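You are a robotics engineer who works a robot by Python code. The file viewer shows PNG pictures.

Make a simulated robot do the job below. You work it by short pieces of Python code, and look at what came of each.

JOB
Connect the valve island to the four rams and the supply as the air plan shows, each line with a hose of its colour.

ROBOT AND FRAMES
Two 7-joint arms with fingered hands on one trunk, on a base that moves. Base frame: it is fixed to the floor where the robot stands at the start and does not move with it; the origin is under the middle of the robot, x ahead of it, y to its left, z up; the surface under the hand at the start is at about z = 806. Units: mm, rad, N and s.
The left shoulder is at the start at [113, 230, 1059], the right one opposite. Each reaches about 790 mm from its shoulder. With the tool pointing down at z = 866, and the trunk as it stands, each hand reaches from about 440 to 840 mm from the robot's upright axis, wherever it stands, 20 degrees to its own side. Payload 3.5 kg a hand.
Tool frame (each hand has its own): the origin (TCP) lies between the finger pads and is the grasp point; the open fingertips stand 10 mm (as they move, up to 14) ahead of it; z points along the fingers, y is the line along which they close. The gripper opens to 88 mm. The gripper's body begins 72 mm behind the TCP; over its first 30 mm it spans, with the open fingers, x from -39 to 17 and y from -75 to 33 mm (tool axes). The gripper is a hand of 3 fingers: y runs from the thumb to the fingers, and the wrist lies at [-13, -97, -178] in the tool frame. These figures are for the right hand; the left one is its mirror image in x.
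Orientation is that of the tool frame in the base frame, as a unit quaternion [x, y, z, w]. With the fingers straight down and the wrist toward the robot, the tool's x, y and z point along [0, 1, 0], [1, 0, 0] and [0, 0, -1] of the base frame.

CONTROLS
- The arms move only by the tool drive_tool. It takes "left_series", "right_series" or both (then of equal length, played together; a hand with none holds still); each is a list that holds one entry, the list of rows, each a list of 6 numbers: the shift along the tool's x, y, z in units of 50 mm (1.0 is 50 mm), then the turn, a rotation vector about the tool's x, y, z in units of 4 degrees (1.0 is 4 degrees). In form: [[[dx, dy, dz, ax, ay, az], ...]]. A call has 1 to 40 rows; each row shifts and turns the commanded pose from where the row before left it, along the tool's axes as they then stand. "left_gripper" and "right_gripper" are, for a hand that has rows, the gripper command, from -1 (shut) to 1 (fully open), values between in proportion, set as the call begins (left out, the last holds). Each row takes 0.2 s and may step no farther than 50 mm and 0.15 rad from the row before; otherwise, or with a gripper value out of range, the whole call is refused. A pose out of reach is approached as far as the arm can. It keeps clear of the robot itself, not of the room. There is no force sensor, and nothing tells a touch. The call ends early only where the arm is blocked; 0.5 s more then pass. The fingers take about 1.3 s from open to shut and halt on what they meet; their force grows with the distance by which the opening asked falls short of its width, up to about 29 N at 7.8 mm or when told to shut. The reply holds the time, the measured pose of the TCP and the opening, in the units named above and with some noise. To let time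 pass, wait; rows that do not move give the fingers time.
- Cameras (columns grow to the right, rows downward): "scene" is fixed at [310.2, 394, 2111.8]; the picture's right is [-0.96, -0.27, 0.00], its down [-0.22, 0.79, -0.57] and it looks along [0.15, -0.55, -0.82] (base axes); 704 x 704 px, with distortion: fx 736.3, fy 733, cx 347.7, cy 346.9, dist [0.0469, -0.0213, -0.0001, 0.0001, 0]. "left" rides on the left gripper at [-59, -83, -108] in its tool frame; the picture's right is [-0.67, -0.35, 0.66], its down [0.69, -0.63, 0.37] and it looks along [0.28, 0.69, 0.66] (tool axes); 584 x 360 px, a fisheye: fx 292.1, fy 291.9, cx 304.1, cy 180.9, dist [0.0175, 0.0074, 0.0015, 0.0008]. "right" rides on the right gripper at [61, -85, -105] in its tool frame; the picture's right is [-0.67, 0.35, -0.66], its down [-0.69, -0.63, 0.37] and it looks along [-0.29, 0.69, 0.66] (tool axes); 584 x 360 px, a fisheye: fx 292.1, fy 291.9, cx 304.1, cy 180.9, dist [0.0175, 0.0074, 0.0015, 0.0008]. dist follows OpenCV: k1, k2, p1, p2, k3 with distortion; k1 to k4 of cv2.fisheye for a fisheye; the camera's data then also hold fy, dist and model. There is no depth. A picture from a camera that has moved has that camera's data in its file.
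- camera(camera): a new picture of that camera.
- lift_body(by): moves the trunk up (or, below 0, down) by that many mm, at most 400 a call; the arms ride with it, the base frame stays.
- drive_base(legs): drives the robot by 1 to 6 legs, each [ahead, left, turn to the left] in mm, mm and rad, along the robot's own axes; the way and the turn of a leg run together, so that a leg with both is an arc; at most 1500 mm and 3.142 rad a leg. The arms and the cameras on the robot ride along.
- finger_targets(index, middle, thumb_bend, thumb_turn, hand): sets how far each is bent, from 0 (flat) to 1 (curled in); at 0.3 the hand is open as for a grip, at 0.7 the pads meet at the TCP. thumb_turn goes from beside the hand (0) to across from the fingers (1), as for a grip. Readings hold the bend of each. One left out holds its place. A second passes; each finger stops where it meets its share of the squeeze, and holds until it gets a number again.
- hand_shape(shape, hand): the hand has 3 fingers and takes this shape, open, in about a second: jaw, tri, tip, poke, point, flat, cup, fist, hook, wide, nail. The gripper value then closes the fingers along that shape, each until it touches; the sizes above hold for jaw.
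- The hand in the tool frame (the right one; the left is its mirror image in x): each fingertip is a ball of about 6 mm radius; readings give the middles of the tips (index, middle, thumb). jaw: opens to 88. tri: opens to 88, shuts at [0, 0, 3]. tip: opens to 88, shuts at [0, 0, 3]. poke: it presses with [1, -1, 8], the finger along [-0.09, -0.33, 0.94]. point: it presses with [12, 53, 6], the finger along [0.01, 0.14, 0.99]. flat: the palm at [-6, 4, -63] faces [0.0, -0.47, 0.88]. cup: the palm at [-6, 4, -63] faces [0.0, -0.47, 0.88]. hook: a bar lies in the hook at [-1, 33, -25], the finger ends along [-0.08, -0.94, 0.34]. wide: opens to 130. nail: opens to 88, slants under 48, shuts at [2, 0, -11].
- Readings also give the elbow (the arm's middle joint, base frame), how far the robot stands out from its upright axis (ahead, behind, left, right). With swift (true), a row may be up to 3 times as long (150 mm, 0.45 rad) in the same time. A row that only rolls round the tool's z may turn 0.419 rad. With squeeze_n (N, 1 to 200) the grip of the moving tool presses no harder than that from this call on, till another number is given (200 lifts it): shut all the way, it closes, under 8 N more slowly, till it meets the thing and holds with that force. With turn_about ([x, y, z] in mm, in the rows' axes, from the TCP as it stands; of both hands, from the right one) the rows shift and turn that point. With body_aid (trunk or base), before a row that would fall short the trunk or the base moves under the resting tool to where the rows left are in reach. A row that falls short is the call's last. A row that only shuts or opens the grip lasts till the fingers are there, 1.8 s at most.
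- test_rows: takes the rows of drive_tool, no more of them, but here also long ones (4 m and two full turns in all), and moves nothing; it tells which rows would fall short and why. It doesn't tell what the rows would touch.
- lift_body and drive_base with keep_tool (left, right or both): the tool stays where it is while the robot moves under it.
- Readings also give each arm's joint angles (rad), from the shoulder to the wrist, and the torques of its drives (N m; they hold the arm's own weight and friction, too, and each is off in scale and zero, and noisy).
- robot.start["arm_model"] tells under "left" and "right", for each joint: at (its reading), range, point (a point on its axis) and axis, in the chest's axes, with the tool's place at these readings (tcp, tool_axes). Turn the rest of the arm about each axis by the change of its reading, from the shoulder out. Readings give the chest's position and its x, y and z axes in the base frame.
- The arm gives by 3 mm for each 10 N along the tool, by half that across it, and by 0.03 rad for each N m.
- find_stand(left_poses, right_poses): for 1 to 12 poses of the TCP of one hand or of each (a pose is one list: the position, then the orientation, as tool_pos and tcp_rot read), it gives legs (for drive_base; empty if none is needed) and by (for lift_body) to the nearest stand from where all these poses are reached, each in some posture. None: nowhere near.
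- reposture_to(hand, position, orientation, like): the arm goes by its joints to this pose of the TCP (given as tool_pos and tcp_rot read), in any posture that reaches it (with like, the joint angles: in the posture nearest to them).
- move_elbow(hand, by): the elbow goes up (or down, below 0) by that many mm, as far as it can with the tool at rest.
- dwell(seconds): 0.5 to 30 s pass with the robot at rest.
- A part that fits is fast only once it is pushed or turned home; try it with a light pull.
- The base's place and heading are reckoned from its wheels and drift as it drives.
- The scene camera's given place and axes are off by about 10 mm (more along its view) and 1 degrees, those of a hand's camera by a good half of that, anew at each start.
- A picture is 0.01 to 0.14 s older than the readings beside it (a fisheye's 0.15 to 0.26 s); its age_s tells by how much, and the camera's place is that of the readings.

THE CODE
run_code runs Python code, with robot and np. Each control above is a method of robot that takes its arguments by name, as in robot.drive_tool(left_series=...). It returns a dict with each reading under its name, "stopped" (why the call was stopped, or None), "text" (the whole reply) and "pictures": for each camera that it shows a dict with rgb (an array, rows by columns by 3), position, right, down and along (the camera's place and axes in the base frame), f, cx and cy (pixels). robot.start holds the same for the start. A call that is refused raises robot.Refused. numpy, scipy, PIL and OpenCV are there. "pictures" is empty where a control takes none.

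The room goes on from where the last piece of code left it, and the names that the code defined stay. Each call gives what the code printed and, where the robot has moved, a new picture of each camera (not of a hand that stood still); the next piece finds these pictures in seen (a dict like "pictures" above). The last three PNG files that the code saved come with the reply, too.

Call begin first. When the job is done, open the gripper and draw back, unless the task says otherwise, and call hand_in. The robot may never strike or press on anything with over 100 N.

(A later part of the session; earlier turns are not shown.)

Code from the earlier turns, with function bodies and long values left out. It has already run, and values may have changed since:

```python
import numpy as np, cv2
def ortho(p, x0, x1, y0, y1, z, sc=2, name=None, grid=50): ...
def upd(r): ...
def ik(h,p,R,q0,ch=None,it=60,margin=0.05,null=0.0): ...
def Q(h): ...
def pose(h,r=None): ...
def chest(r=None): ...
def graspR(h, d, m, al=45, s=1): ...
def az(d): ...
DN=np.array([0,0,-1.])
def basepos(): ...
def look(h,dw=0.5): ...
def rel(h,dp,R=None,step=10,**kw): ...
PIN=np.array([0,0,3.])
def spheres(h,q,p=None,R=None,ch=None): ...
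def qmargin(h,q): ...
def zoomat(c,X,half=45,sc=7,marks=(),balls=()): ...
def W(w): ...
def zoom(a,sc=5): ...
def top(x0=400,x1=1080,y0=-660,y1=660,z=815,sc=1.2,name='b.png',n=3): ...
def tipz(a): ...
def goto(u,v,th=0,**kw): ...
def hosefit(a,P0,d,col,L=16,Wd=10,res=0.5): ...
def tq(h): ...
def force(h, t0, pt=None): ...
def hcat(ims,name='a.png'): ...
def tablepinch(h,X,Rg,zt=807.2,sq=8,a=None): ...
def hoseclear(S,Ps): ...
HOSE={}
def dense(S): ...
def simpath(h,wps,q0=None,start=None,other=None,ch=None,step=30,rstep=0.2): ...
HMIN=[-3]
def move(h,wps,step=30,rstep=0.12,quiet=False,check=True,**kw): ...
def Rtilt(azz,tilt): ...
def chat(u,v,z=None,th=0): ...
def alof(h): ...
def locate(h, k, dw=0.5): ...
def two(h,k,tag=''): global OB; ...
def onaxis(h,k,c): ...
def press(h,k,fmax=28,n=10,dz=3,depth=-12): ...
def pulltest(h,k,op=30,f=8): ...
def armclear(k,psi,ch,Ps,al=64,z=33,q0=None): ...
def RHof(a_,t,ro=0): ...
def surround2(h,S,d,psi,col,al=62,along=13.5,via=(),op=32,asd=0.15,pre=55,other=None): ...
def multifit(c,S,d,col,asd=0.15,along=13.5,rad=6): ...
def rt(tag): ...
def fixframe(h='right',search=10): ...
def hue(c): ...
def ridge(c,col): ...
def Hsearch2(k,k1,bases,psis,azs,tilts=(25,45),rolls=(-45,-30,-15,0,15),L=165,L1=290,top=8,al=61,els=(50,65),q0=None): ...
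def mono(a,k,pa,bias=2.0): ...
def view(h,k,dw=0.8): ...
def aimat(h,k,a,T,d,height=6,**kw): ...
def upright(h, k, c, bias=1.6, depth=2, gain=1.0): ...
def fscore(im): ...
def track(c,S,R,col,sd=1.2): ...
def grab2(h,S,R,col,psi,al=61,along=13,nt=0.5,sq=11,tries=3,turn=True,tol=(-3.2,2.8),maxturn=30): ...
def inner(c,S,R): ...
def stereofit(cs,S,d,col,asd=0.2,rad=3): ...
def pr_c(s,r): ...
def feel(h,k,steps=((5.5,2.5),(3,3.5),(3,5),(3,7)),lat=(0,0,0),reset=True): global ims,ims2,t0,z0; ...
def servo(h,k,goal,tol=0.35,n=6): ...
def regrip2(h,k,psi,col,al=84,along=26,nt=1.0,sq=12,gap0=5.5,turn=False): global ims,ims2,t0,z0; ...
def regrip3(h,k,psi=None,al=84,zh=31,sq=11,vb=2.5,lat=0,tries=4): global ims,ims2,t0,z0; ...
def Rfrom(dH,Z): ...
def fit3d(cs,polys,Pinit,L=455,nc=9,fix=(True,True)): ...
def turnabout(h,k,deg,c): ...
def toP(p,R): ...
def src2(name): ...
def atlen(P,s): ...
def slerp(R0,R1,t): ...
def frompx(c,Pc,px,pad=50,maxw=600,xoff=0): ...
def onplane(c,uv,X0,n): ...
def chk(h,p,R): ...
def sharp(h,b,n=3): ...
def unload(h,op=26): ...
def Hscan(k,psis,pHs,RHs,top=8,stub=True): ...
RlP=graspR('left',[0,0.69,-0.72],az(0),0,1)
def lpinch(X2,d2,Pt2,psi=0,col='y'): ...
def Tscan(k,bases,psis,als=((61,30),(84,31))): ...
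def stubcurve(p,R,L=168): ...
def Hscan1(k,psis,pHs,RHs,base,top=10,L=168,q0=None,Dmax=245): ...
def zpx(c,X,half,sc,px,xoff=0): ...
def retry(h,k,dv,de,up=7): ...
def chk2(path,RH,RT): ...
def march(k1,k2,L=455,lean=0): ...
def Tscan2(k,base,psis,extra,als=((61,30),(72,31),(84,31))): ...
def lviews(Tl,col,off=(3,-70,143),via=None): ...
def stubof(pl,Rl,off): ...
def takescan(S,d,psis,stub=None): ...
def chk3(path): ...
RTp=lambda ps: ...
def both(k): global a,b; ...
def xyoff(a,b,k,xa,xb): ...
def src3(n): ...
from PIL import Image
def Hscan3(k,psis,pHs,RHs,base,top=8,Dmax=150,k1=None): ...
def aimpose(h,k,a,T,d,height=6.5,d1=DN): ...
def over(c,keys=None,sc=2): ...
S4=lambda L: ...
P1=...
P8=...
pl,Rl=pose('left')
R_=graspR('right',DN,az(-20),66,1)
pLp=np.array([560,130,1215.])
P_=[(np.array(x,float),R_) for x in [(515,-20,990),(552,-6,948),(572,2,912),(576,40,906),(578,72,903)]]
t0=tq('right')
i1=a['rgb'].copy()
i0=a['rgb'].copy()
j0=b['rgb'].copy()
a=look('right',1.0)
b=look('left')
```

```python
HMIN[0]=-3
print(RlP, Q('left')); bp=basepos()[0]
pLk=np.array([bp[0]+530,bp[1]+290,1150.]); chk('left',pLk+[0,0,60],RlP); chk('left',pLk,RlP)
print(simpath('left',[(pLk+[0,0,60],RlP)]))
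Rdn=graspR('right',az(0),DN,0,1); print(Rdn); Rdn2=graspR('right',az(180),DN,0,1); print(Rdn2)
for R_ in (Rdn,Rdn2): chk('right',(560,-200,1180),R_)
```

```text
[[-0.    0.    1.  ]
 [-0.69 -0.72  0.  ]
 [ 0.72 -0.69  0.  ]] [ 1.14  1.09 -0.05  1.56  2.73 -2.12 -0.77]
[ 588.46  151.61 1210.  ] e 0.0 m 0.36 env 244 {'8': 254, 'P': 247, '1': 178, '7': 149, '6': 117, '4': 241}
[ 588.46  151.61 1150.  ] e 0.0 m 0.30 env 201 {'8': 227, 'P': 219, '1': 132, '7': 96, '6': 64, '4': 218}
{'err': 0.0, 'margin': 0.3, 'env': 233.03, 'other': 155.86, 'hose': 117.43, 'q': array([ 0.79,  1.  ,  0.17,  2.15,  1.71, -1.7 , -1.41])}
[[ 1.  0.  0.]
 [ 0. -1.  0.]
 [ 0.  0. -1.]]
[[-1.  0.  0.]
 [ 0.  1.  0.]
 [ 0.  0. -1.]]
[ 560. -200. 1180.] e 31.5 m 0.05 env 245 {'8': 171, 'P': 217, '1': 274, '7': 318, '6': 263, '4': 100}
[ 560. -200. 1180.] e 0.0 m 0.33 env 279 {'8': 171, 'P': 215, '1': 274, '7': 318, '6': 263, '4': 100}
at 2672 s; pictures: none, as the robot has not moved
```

```python
Rr=graspR('right',az(130),DN,0,1)
w=[(np.array([480,-60,1060.]),R_),(np.array([480,-170,1150.]),slerp(R_,Rr,0.7)),(np.array([530,-230,1170.]),Rr)]
print(simpath('right',w))
move('left',[(pLk+[0,0,60],RlP)],step=20,rstep=0.1)
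move('right',w,step=20,rstep=0.1)
goto(40,150); goto(100,470)
s=top(); 
```

```text
{'err': 0.0, 'margin': 0.47, 'env': 156.17, 'other': 152.59, 'hose': 67.79, 'q': array([ 1.7 ,  1.16, -0.94,  1.94,  2.08, -1.58,  1.01])}
left at [ 586.33  153.3  1211.6 ] err [-2.13  1.69  1.6 ] rot 0.4 w 35.4 margin 0.35
right at [ 529.06 -232.68 1169.2 ] err [-0.94 -2.68 -0.8 ] rot 0.4 w 7.1 margin 0.56
base (array([ 43.54, 154.55]), np.float64(0.20229353135865127)) None
base (array([103.64, 477.28]), np.float64(-0.2560727047460077)) None
at 2684 s; pictures: scene, right, left, b.png
```

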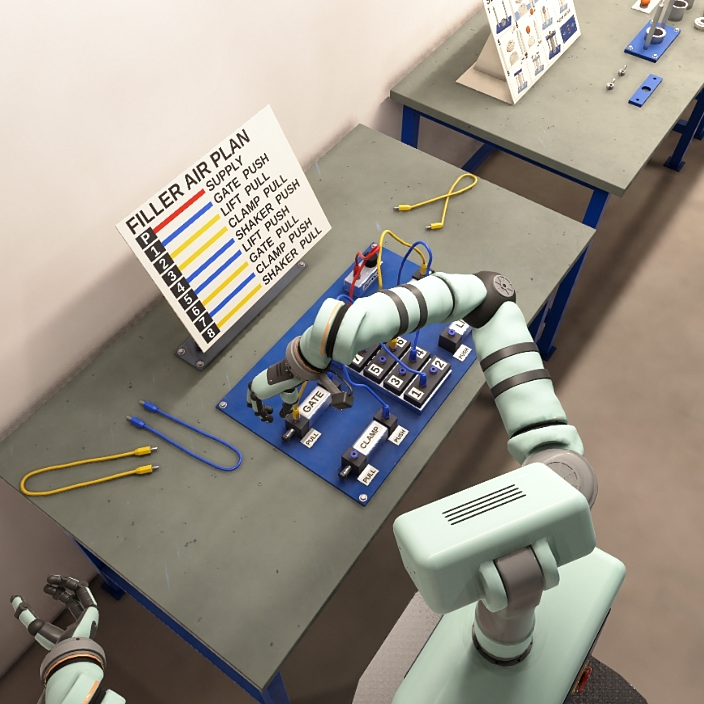

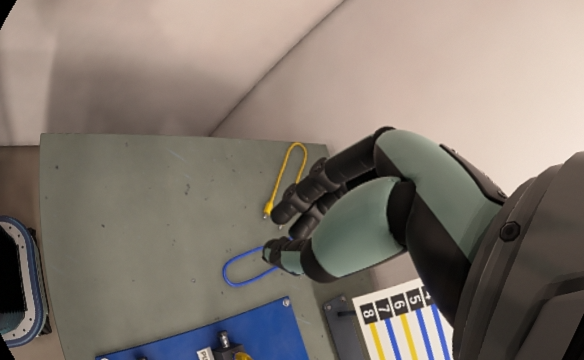

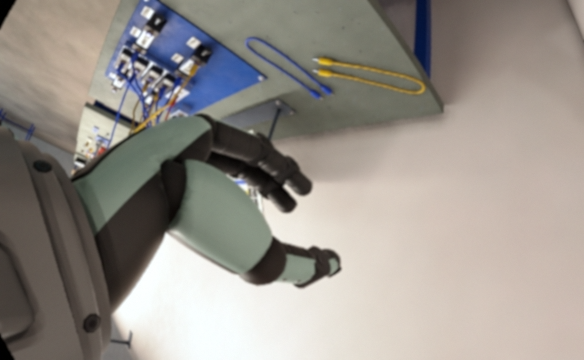

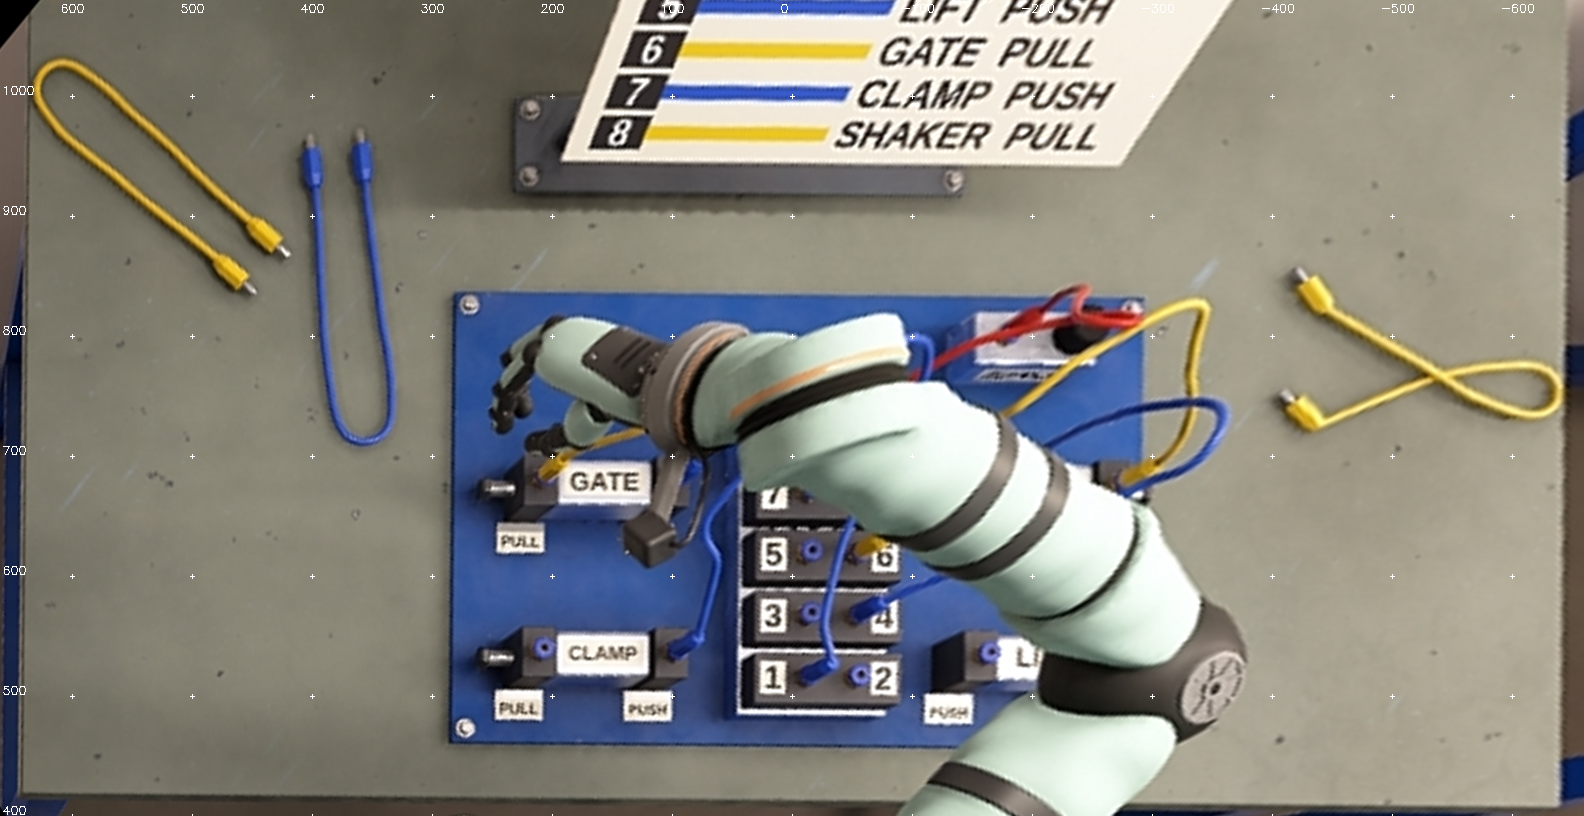

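```python
print(chest(),PIN,pose('right'),Q('right'))
def reach(X,dd,base,z=None,h='right'):
    ch=chat(*base,z=z); R=graspR(h,dd,DN,0,1); p=np.r_[X[:2],807.2]-R@PIN
    q,e,er=ik(h,p,R,Q(h),ch,it=100,null=0.2); S_=spheres(h,q,p,R,ch)
    print(X,base,z,'e %.1f %.3f m %.2f'%(e,er,qmargin(h,q)),'hoses %.0f'%hoseclear(dense(S_),list(HOSE.values())),q.round(2))
for bs in [(110,480),(115,600),(115,680)]:
    for z in (None,1100,1040):
        reach((905,396),az(182),bs,z)
for bs in [(115,600),(115,720)]:
    for z in (None,1100,1040):
        reach((880,492),az(50),bs,z)
reach((712,360),az(90),(103,477))
```

```text
(array([ 116.14,  472.31, 1157.4 ]), array([[ 0.99,  0.  ,  0.13],
       [-0.  ,  1.  ,  0.  ],
       [-0.13, -0.  ,  0.99]])) [0. 0. 3.] (array([ 570.64,  369.39, 1169.6 ]), array([[-0.64,  0.77,  0.  ],
       [ 0.77,  0.64,  0.  ],
       [ 0.  ,  0.  , -1.  ]])) [ 1.65  1.13 -0.85  1.96  2.08 -1.65  1.06]
(905, 396) (110, 480) None e 156.5 0.160 m 0.05 hoses 58 [ 1.43  0.18 -0.35  0.08  1.57 -1.46 -1.22]
(905, 396) (110, 480) 1100 e 138.1 0.182 m 0.05 hoses 45 [ 1.51  0.22 -0.21  0.08  1.47 -1.53 -1.15]
(905, 396) (110, 480) 1040 e 126.2 0.206 m 0.05 hoses 30 [ 1.59  0.26 -0.06  0.08  1.35 -1.61 -1.08]
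(905, 396) (115, 600) None e 142.3 0.190 m 0.06 hoses 90 [ 1.39  0.35 -0.09  0.1   1.41 -1.59 -1.31]
(905, 396) (115, 600) 1100 e 129.2 0.218 m 0.05 hoses 70 [ 1.47  0.4   0.09  0.08  1.25 -1.65 -1.25]
(905, 396) (115, 600) 1040 e 123.4 0.234 m 0.05 hoses 51 [ 1.53  0.44  0.23  0.08  1.14 -1.73 -1.18]
(905, 396) (115, 680) None e 158.5 0.127 m 0.12 hoses 115 [ 1.33  0.45 -0.35  0.15  1.79 -1.7  -1.34]
(905, 396) (115, 680) 1100 e 136.9 0.240 m 0.08 hoses 82 [ 1.41  0.5   0.23  0.11  1.16 -1.72 -1.31]
(905, 396) (115, 680) 1040 e 137.6 0.262 m 0.05 hoses 60 [ 1.48  0.55  0.36  0.08  1.05 -1.79 -1.25]
(880, 492) (115, 600) None e 64.0 0.087 m 0.06 hoses 235 [ 1.47  0.03 -1.33  0.1   1.11 -1.13  1.66]
(880, 492) (115, 600) 1100 e 51.5 0.085 m 0.05 hoses 230 [ 1.56  0.05 -1.21  0.08  1.1  -1.22  1.61]
(880, 492) (115, 600) 1040 e 43.4 0.082 m 0.05 hoses 225 [ 1.65  0.07 -1.11  0.08  1.09 -1.32  1.58]
(880, 492) (115, 720) None e 48.0 0.037 m 0.08 hoses 267 [ 1.42  0.22 -1.42  0.12  1.28 -1.03  1.46]
(880, 492) (115, 720) 1100 e 33.5 0.044 m 0.05 hoses 269 [ 1.51  0.22 -1.23  0.08  1.19 -1.12  1.4 ]
(880, 492) (115, 720) 1040 e 24.5 0.041 m 0.05 hoses 265 [ 1.6   0.25 -1.09  0.08  1.14 -1.23  1.36]
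(712, 360) (103, 477) None e 0.0 0.000 m 1.00 hoses 50 [ 1.08  0.6  -1.06  1.38  0.93 -1.32  1.45]
at 2684 s; pictures: none, as the robot has not moved
```

```python
reach((690,450),az(180),(103,477)); reach((480,430),az(90),(103,477))
h='right'; Rg=graspR(h,az(90),DN,0,1); X=np.array([712,360,804.6])
w=[(np.array([600,400,1100.]),slerp(pose(h)[1],Rg,0.6)),(X+[-15,5,120],Rg),(X+[0,0,60],Rg)]
print(simpath(h,w))
move(h,w,step=22,rstep=0.1,grip=W(17),squeeze_n=200)
a=look(h); f=hosefit(a,X,az(90),'b',L=8); print(f)
Image.fromarray(zoomat(a,X,60,6,marks=[X]+([f[0]] if f else []))).save('a.png')
```

```text
(690, 450) (103, 477) None e 0.0 0.000 m 0.63 hoses 65 [ 1.15  0.23 -0.56  0.71  1.74 -1.51 -0.78]
(480, 430) (103, 477) None e 0.0 0.000 m 0.37 hoses 152 [ 0.61  0.44 -1.01  2.15  0.79 -2.18  1.99]
{'err': 0.0, 'margin': 0.53, 'env': 70.6, 'other': 253.98, 'hose': 61.52, 'q': array([ 1.3 ,  0.72, -1.26,  1.48,  1.12, -1.32,  1.58])}
right at [713.25 360.34 865.2 ] err [1.25 0.34 0.6 ] rot 0.4 w 15.2 margin 1.02
(array([717.14, 360.  , 804.6 ]), array([0.17, 0.99, 0.  ]), 33, 6.5)
at 2688 s; pictures: scene, right, a.png
```

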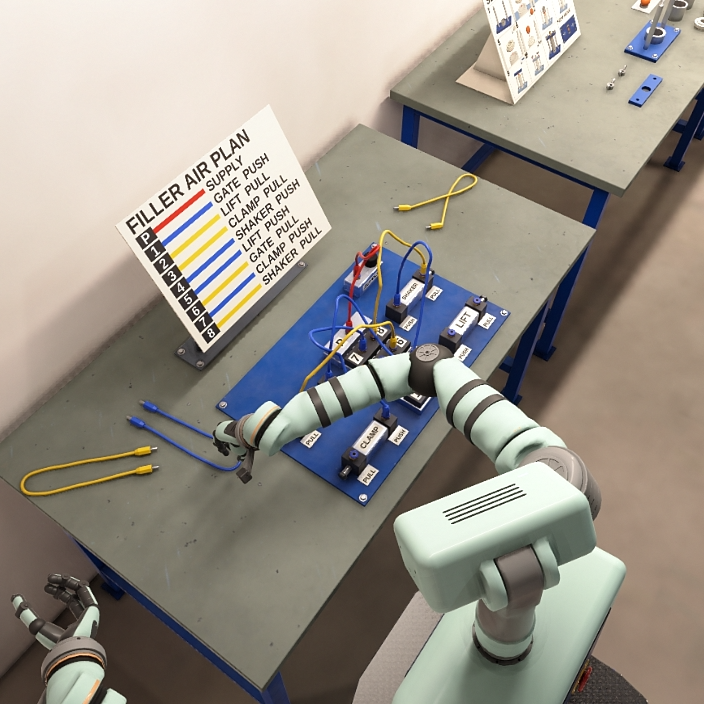

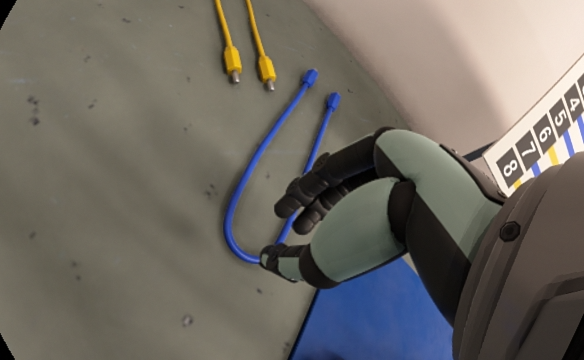

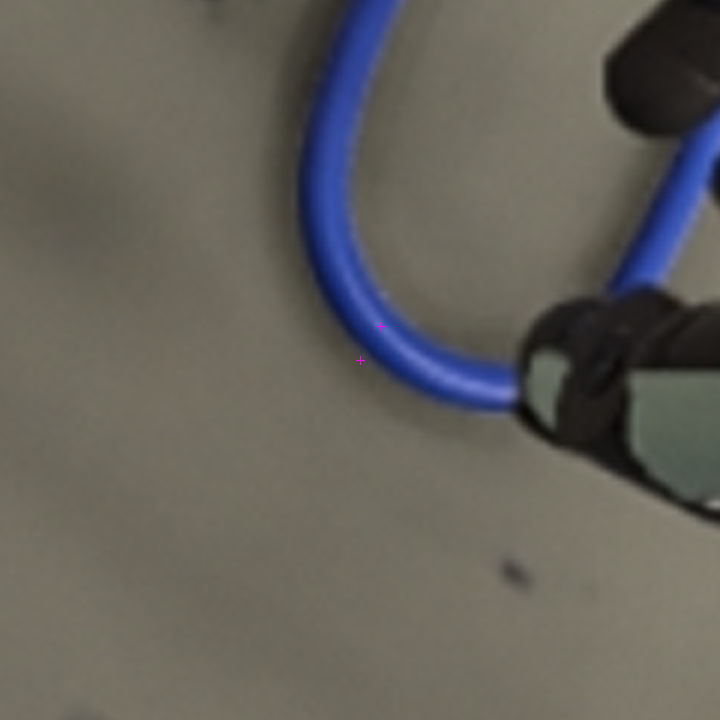

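```python
X=np.array([717.5,357,804.6])
a,im=tablepinch(h,X,Rg); hcat(im)
t=a['tips']; gap=(t[0,1]+t[1,1])/2-t[2,1]; print('gap',gap)
```

```text
down [-0.03 -0.1   0.33] F [-0.01  0.04  0.25] tipz [807.99 807.82 806.55]
down [ 0.27 -0.02  0.29] F [ 0.2  -0.07  3.66]
tips [ 7.6  0.7  3.3 -8.2  3.8  4.8  0.  -8.9  3.6]
gap 11.15
at 2697 s; pictures: scene, right, a.png
```

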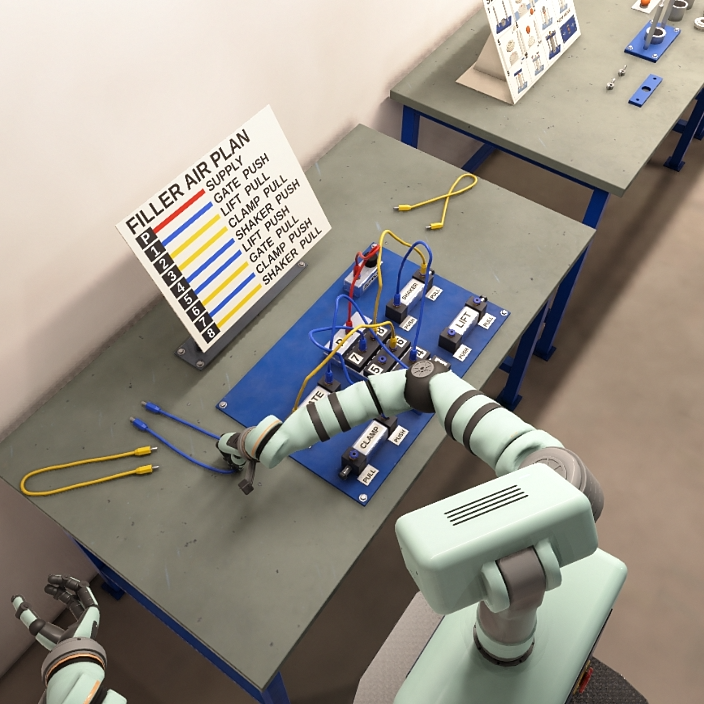

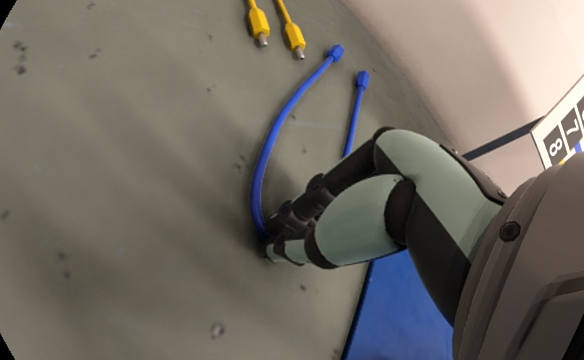

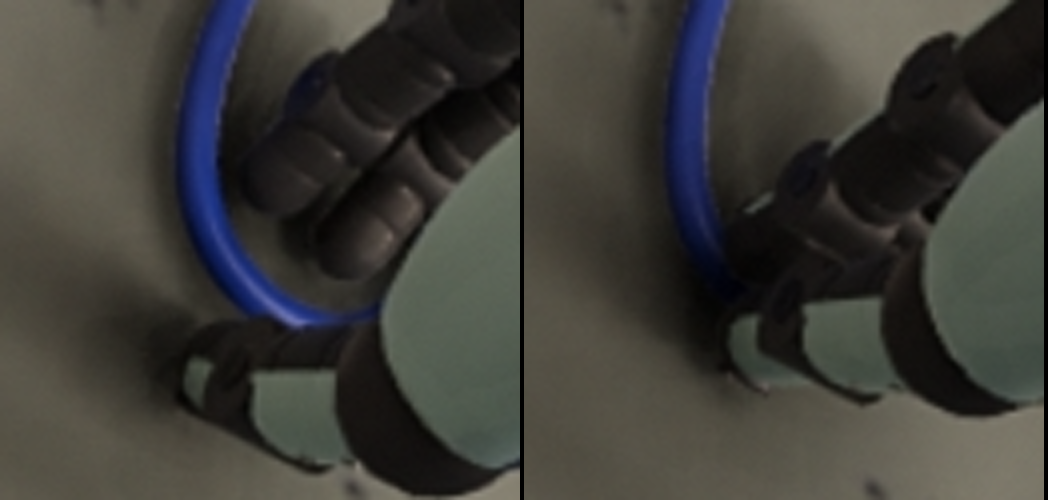

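```python
p,R=pose(h)
move(h,[(p+[-10,0,4],Rg),(p+[-70,0,5],Rg)],step=8,check=False)
a=look(h); print(a['tips'].ravel()); Image.fromarray(zoom(a,4)).save('a.png')
```

```text
right at [646.6  356.89 814.5 ] err [-0.16 -1.45 -2.1 ] rot 0.3 w 0.0 margin 0.79
[ 7.3 -1.2  3.4 -7.4  0.6  3.1 -1.1  0.   2.3]
at 2700 s; pictures: scene, right, a.png
```

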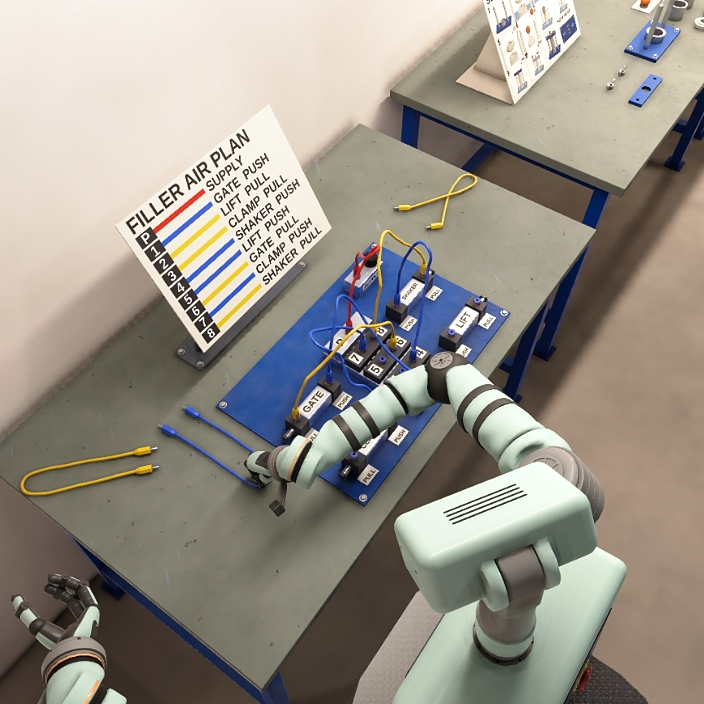

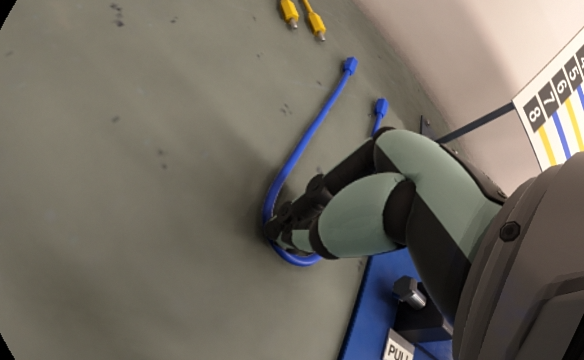

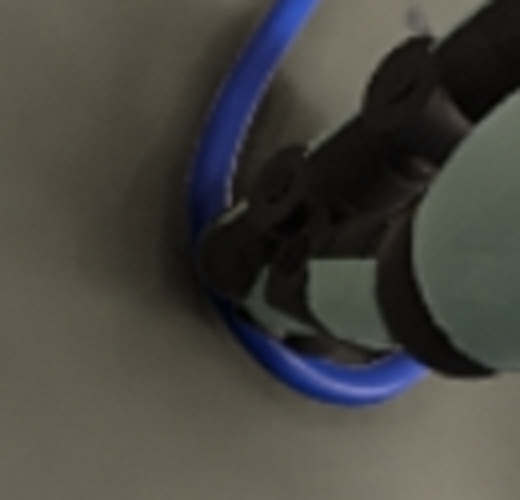

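```python
print(tipz(a),a['fp'])
o=ortho(a,560,920,280,460,804.6,sc=3,name='a.png',grid=20)
```

```text
[811.   811.31 812.11] [646.92 357.35 814.41]
at 2700 s; pictures: a.png
```

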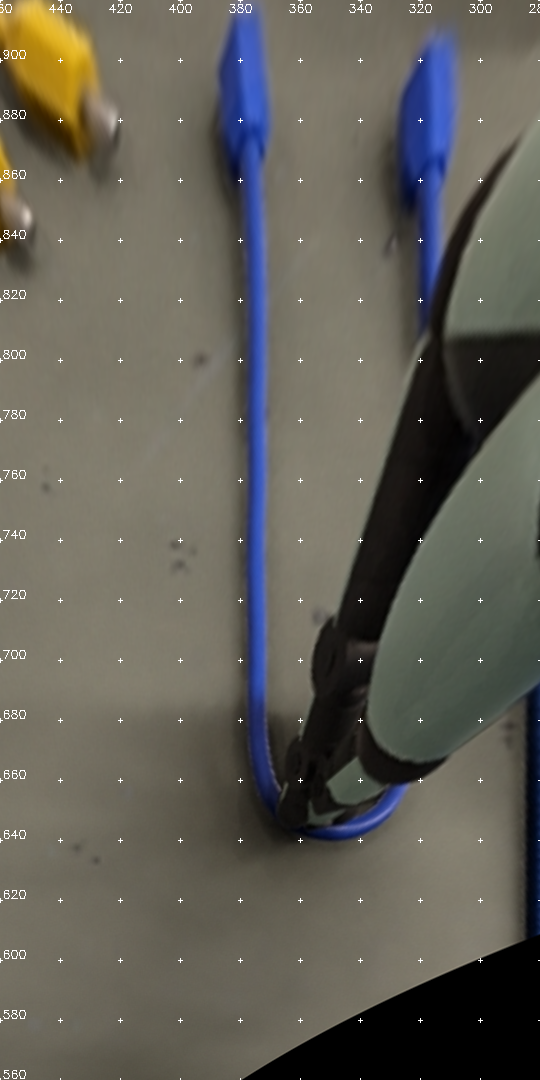

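```python
off=pose(h)[0]-a['fp']
move(h,[(np.array([658,350,818.])+off,Rg),(np.array([660,348,812.3])+off,Rg)],step=5,check=False); t0=tq(h); a=look(h); print(tipz(a))
move(h,[(np.array([600,365,812.3])+off,Rg)],step=8,check=False); a=look(h); print(tipz(a),force(h,t0))
```

```text
right at [660.82 347.86 813.2 ] err [1.23 0.36 0.71] rot 0.5 w 0.0 margin 0.84
[808.82 809.49 810.4 ]
right at [598.06 363.01 813.3 ] err [-1.54 -1.49  0.81] rot 0.3 w 0.0 margin 0.61
[810.44 810.29 810.56] [1.19 0.62 0.23]
at 2706 s; pictures: scene, right
```

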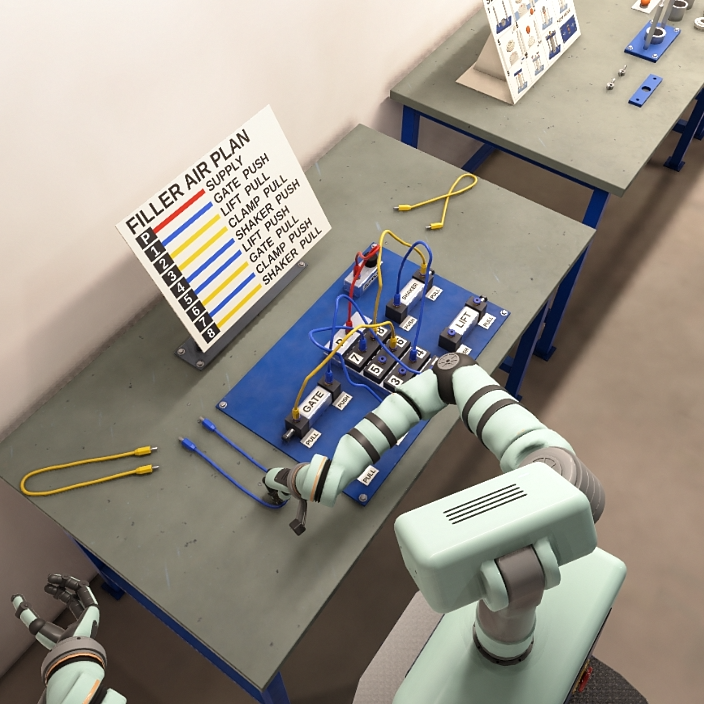

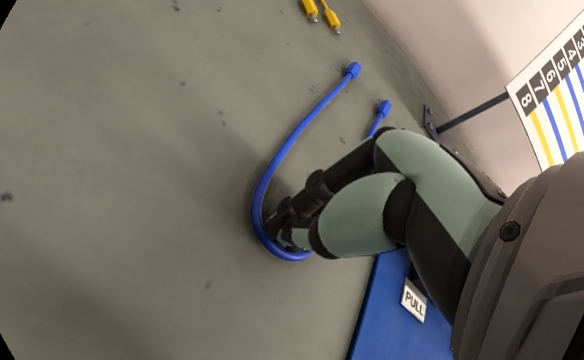

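```python
R2=graspR(h,az(100),DN,0,1); R3=graspR(h,az(110),DN,0,1)
w=[(np.array([550,405,812.0])+off,R2),(np.array([490,460,812.0])+off,R3)]
print(simpath(h,w))
move(h,w,step=8,check=False); a=look(h); print(tipz(a),force(h,t0))
move(h,[(pose(h)[0]+[6,-3,25],R3),(np.array([600,440,930.]),graspR(h,az(150),DN,0,1))],step=15,check=False)
a=look(h); o=ortho(a,440,800,280,540,804.6,sc=2.5,name='a.png',grid=20)
```

```text
{'err': 0.0, 'margin': 0.41, 'env': 18.19, 'other': 285.34, 'hose': 89.59, 'q': array([ 0.97,  0.6 , -1.3 ,  2.1 ,  0.85, -1.72,  1.84])}
right at [489.71 460.68 811.8 ] err [ 0.12  1.17 -0.39] rot 0.5 w 0.0 margin 0.40
[809.07 809.1  809.33] [ 3.43 -1.17  4.25]
right at [599.81 436.92 929.1 ] err [-0.19 -3.08 -0.9 ] rot 0.4 w 0.0 margin 0.69
at 2718 s; pictures: scene, right, a.png
```

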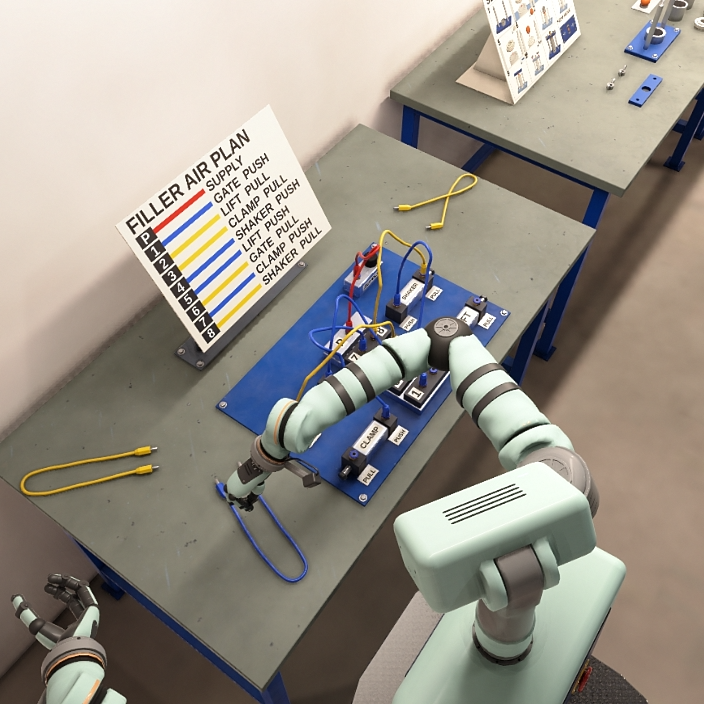

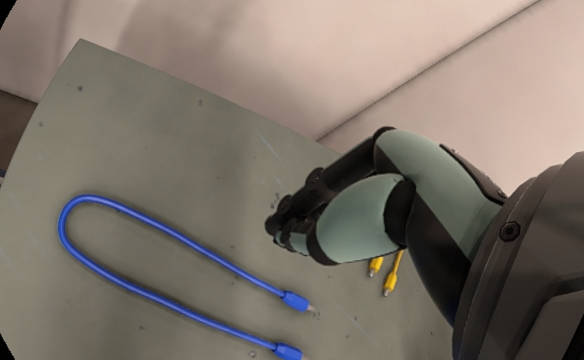

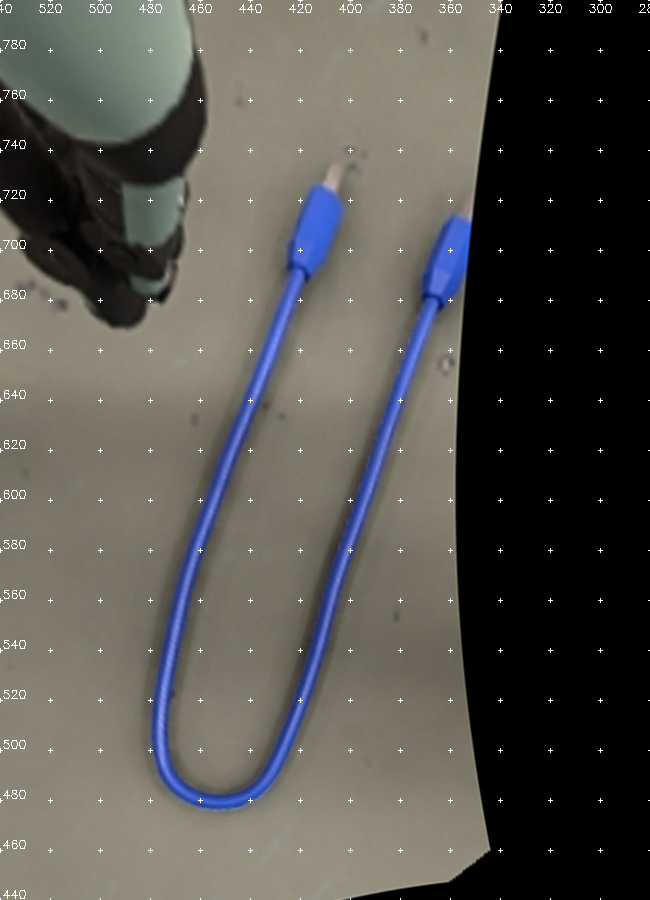

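```python
d=az(161); X=np.array([671.5,425.5,806.3]); Rg=graspR(h,d,DN,0,1)
move(h,[(X+[0,0,90],Rg),(X+[0,0,50],Rg)],step=15,grip=W(17),squeeze_n=200)
a=look(h); f=hosefit(a,X+d*6,d,'b',L=10); print(f)
Image.fromarray(zoomat(a,X,60,6,marks=[X]+([f[0],f[0]-6*f[1]] if f else []))).save('a.png')
```

```text
right at [670.95 425.93 855.7 ] err [-0.55  0.43 -0.6 ] rot 0.5 w 16.9 margin 0.98
(array([666.47, 429.32, 806.3 ]), array([-0.94,  0.33,  0.  ]), 41, 6.5)
at 2723 s; pictures: scene, right, a.png
```

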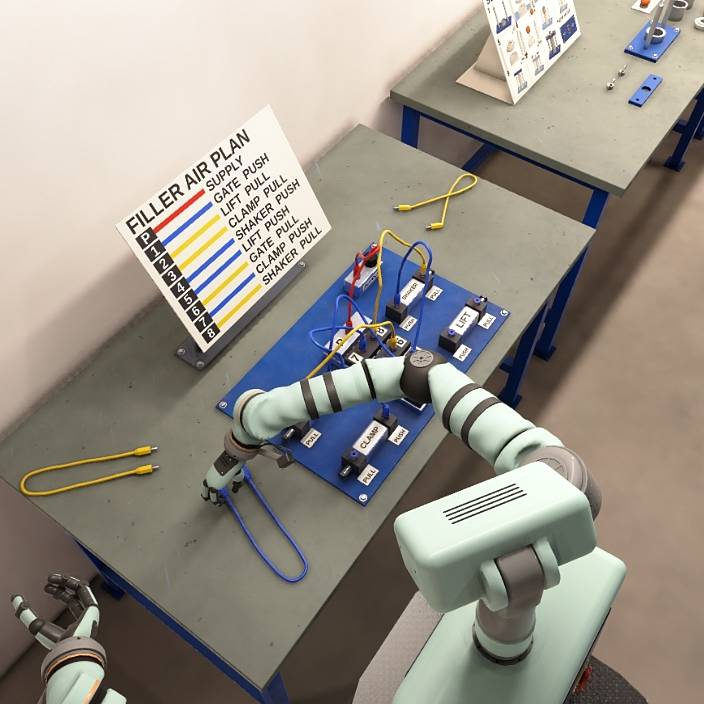

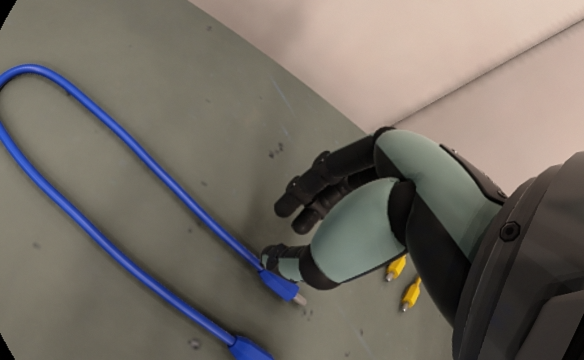

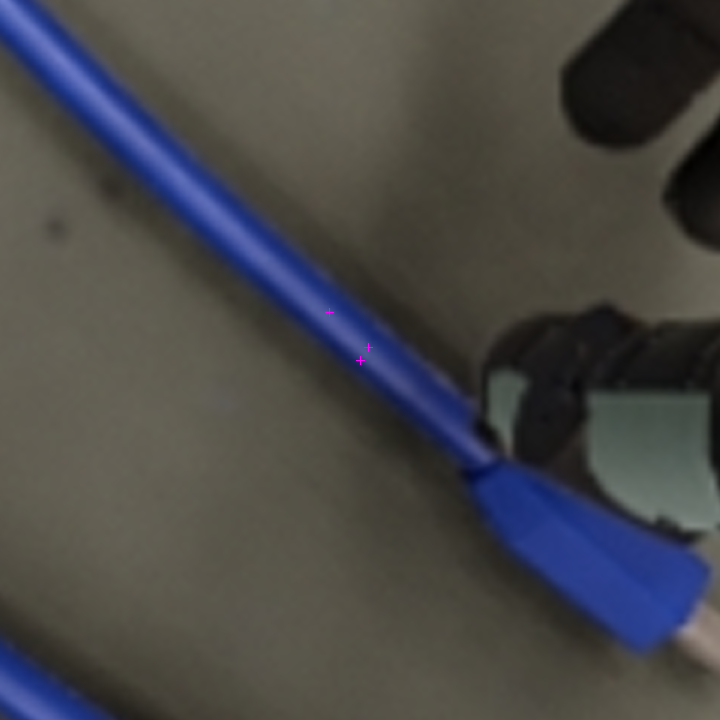

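```python
X=f[0]-8*f[1]
a,im=tablepinch(h,X,Rg)
t=a['tips']; gap=(t[0,1]+t[1,1])/2-t[2,1]; print('gap',gap)
rel(h,[0,0,30],step=6,check=False); a=look(h); t=a['tips']; print(t.ravel(),'gap',(t[0,1]+t[1,1])/2-t[2,1]); hcat(im+[zoom(a,4)])
```

```text
down [0.35 0.09 0.44] F [-0.91 -0.37  2.85] tipz [807.88 806.95 808.82]
tips [  9.5   4.5   3.7  -7.2   3.5   5.    1.2 -11.3   4. ]
gap 15.3
right at [674.24 426.83 839.8 ] err [ 0.5   0.08 -2.4 ] rot 0.3 w 0.0 margin 0.98
[  8.    3.6   4.   -9.1   3.8   5.1   0.1 -10.9   3.6] gap 14.600000000000001
at 2731 s; pictures: scene, right, a.png
```

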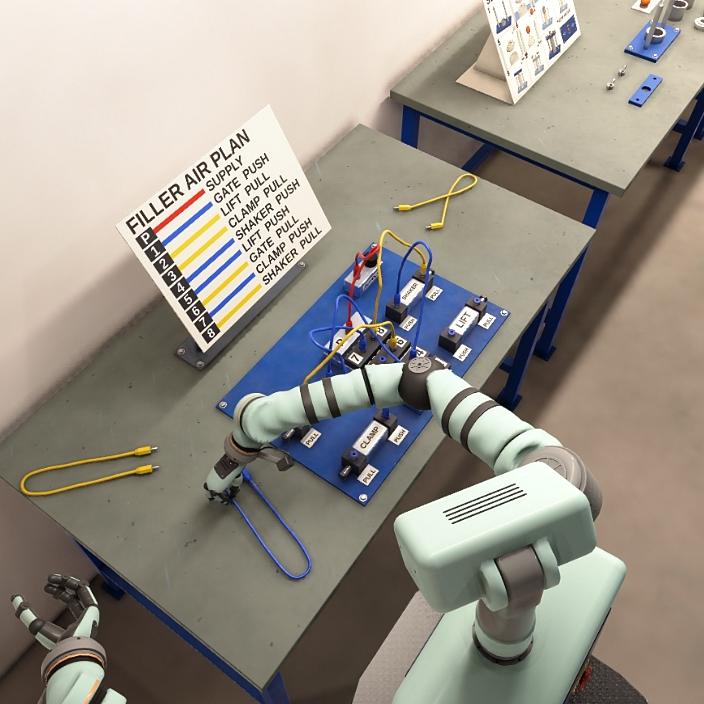

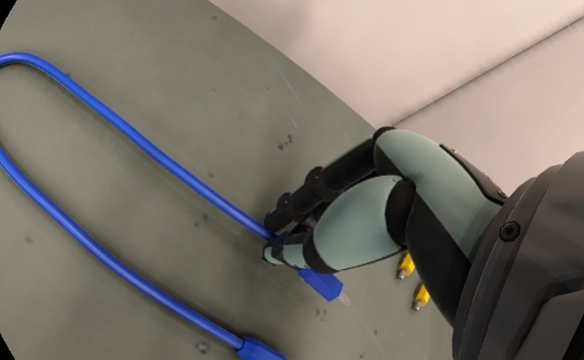

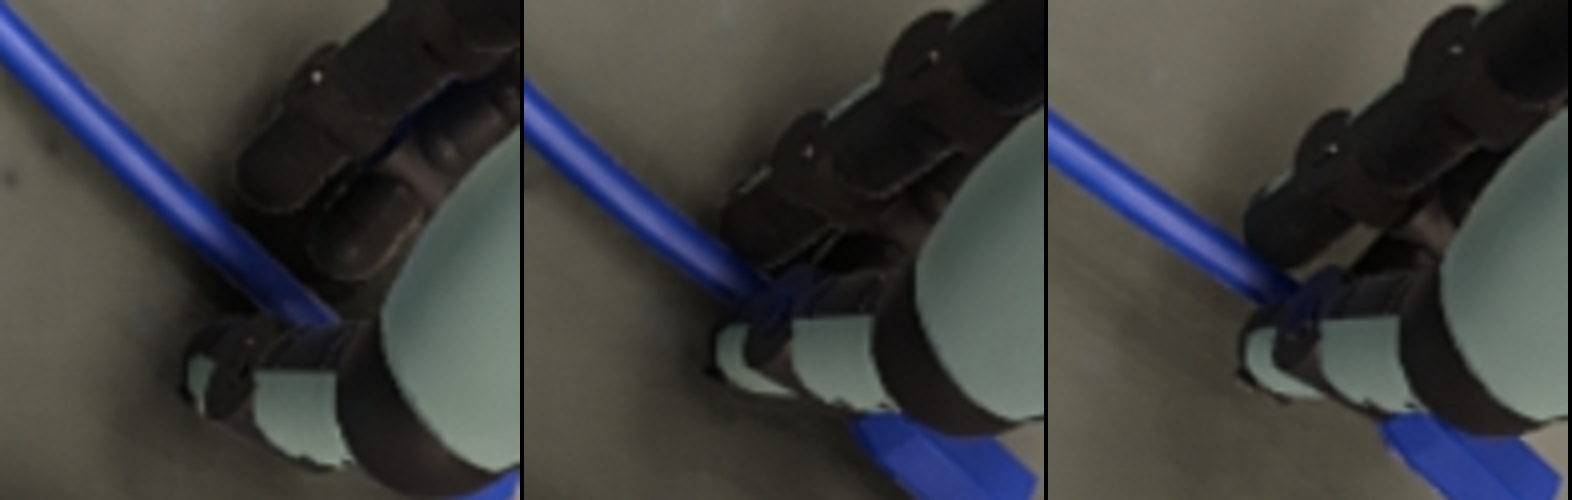

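```python
w=[(np.array([650,435,930.]),Rtilt(158,18)),(np.array([625,440,1050.]),Rtilt(150,32)),(np.array([605,435,1160.]),Rtilt(135,40)),(np.array([600,430,1245.]),Rtilt(120,40))]
print(simpath(h,w))
move(h,w[:2],step=10,rstep=0.05); a=look(h); t=a['tips']; print('gap',(t[0,1]+t[1,1])/2-t[2,1])
move(h,w[2:],step=10,rstep=0.05); upd(robot.dwell(seconds=1.5)); a=look(h); t=a['tips']; print('gap',(t[0,1]+t[1,1])/2-t[2,1])
b=look('left'); Image.fromarray(cv2.resize(b['rgb'],None,fx=2,fy=2,interpolation=cv2.INTER_CUBIC)).save('b.png'); print(pose('left')[0])
```

```text
{'err': 0.0, 'margin': 0.53, 'env': 68.5, 'other': 250.84, 'hose': 48.88, 'q': array([ 1.52,  0.88, -0.55,  1.58,  2.23, -1.6 ,  1.27])}
right at [ 625.84  438.02 1050.3 ] err [ 0.84 -1.98  0.3 ] rot 0.1 w 0.0 margin 0.32
gap 15.399999999999999
right at [ 598.81  430.68 1244.7 ] err [-1.19  0.68 -0.3 ] rot 0.7 w 0.0 margin 0.36
gap 7.7
[ 630.03  751.36 1211.4 ]
at 2744 s; pictures: scene, right, b.png
```

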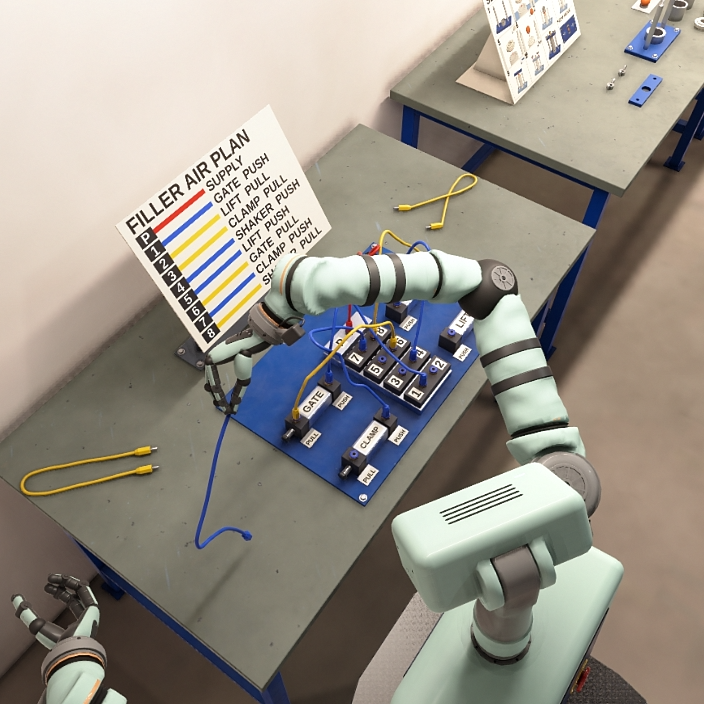

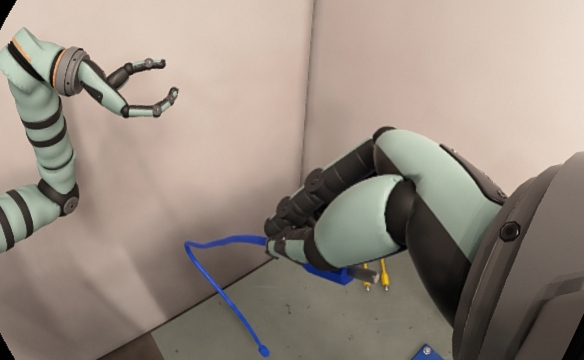

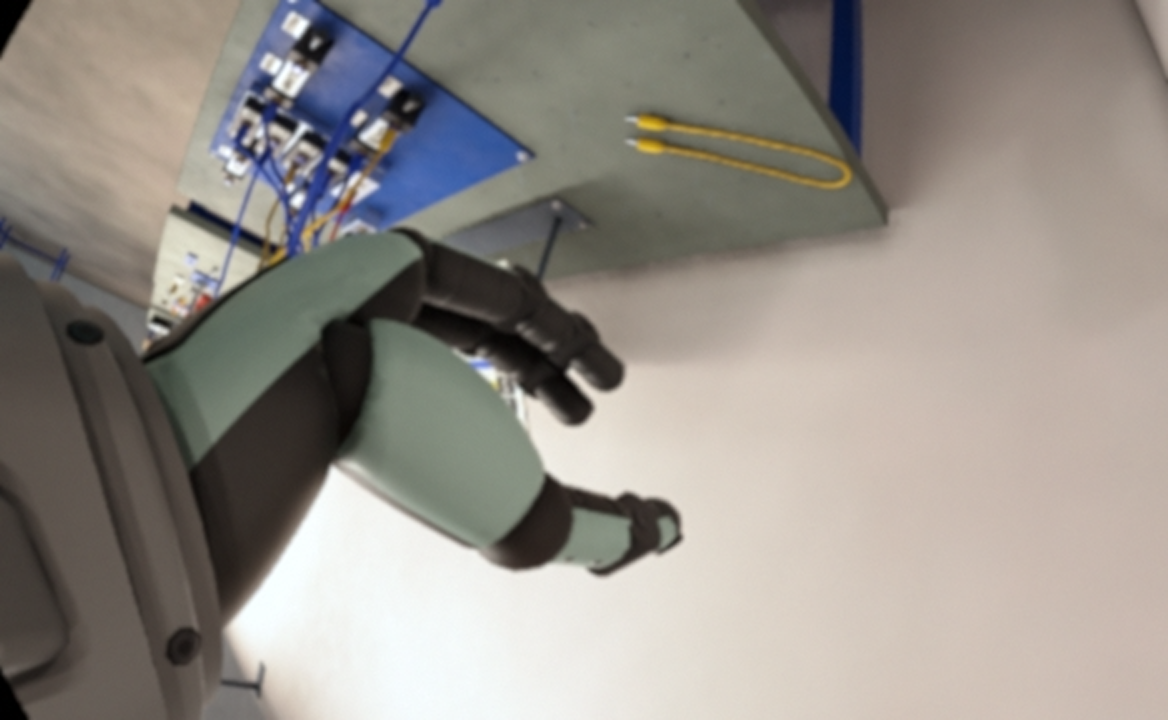

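```python
i0=zoom(a,5); print(a['tips'].ravel()); a=look(h,0.5); print(a['tips'].ravel()); hcat([i0,zoom(a,5)])
```

```text
[ 6.3 -1.2  2.5 -9.1  3.8  5.1  0.1 -6.4  3. ]
[ 6.3 -1.2  2.5 -9.1  3.8  5.1  0.1 -6.4  3. ]
at 2745 s; pictures: scene, a.png
```

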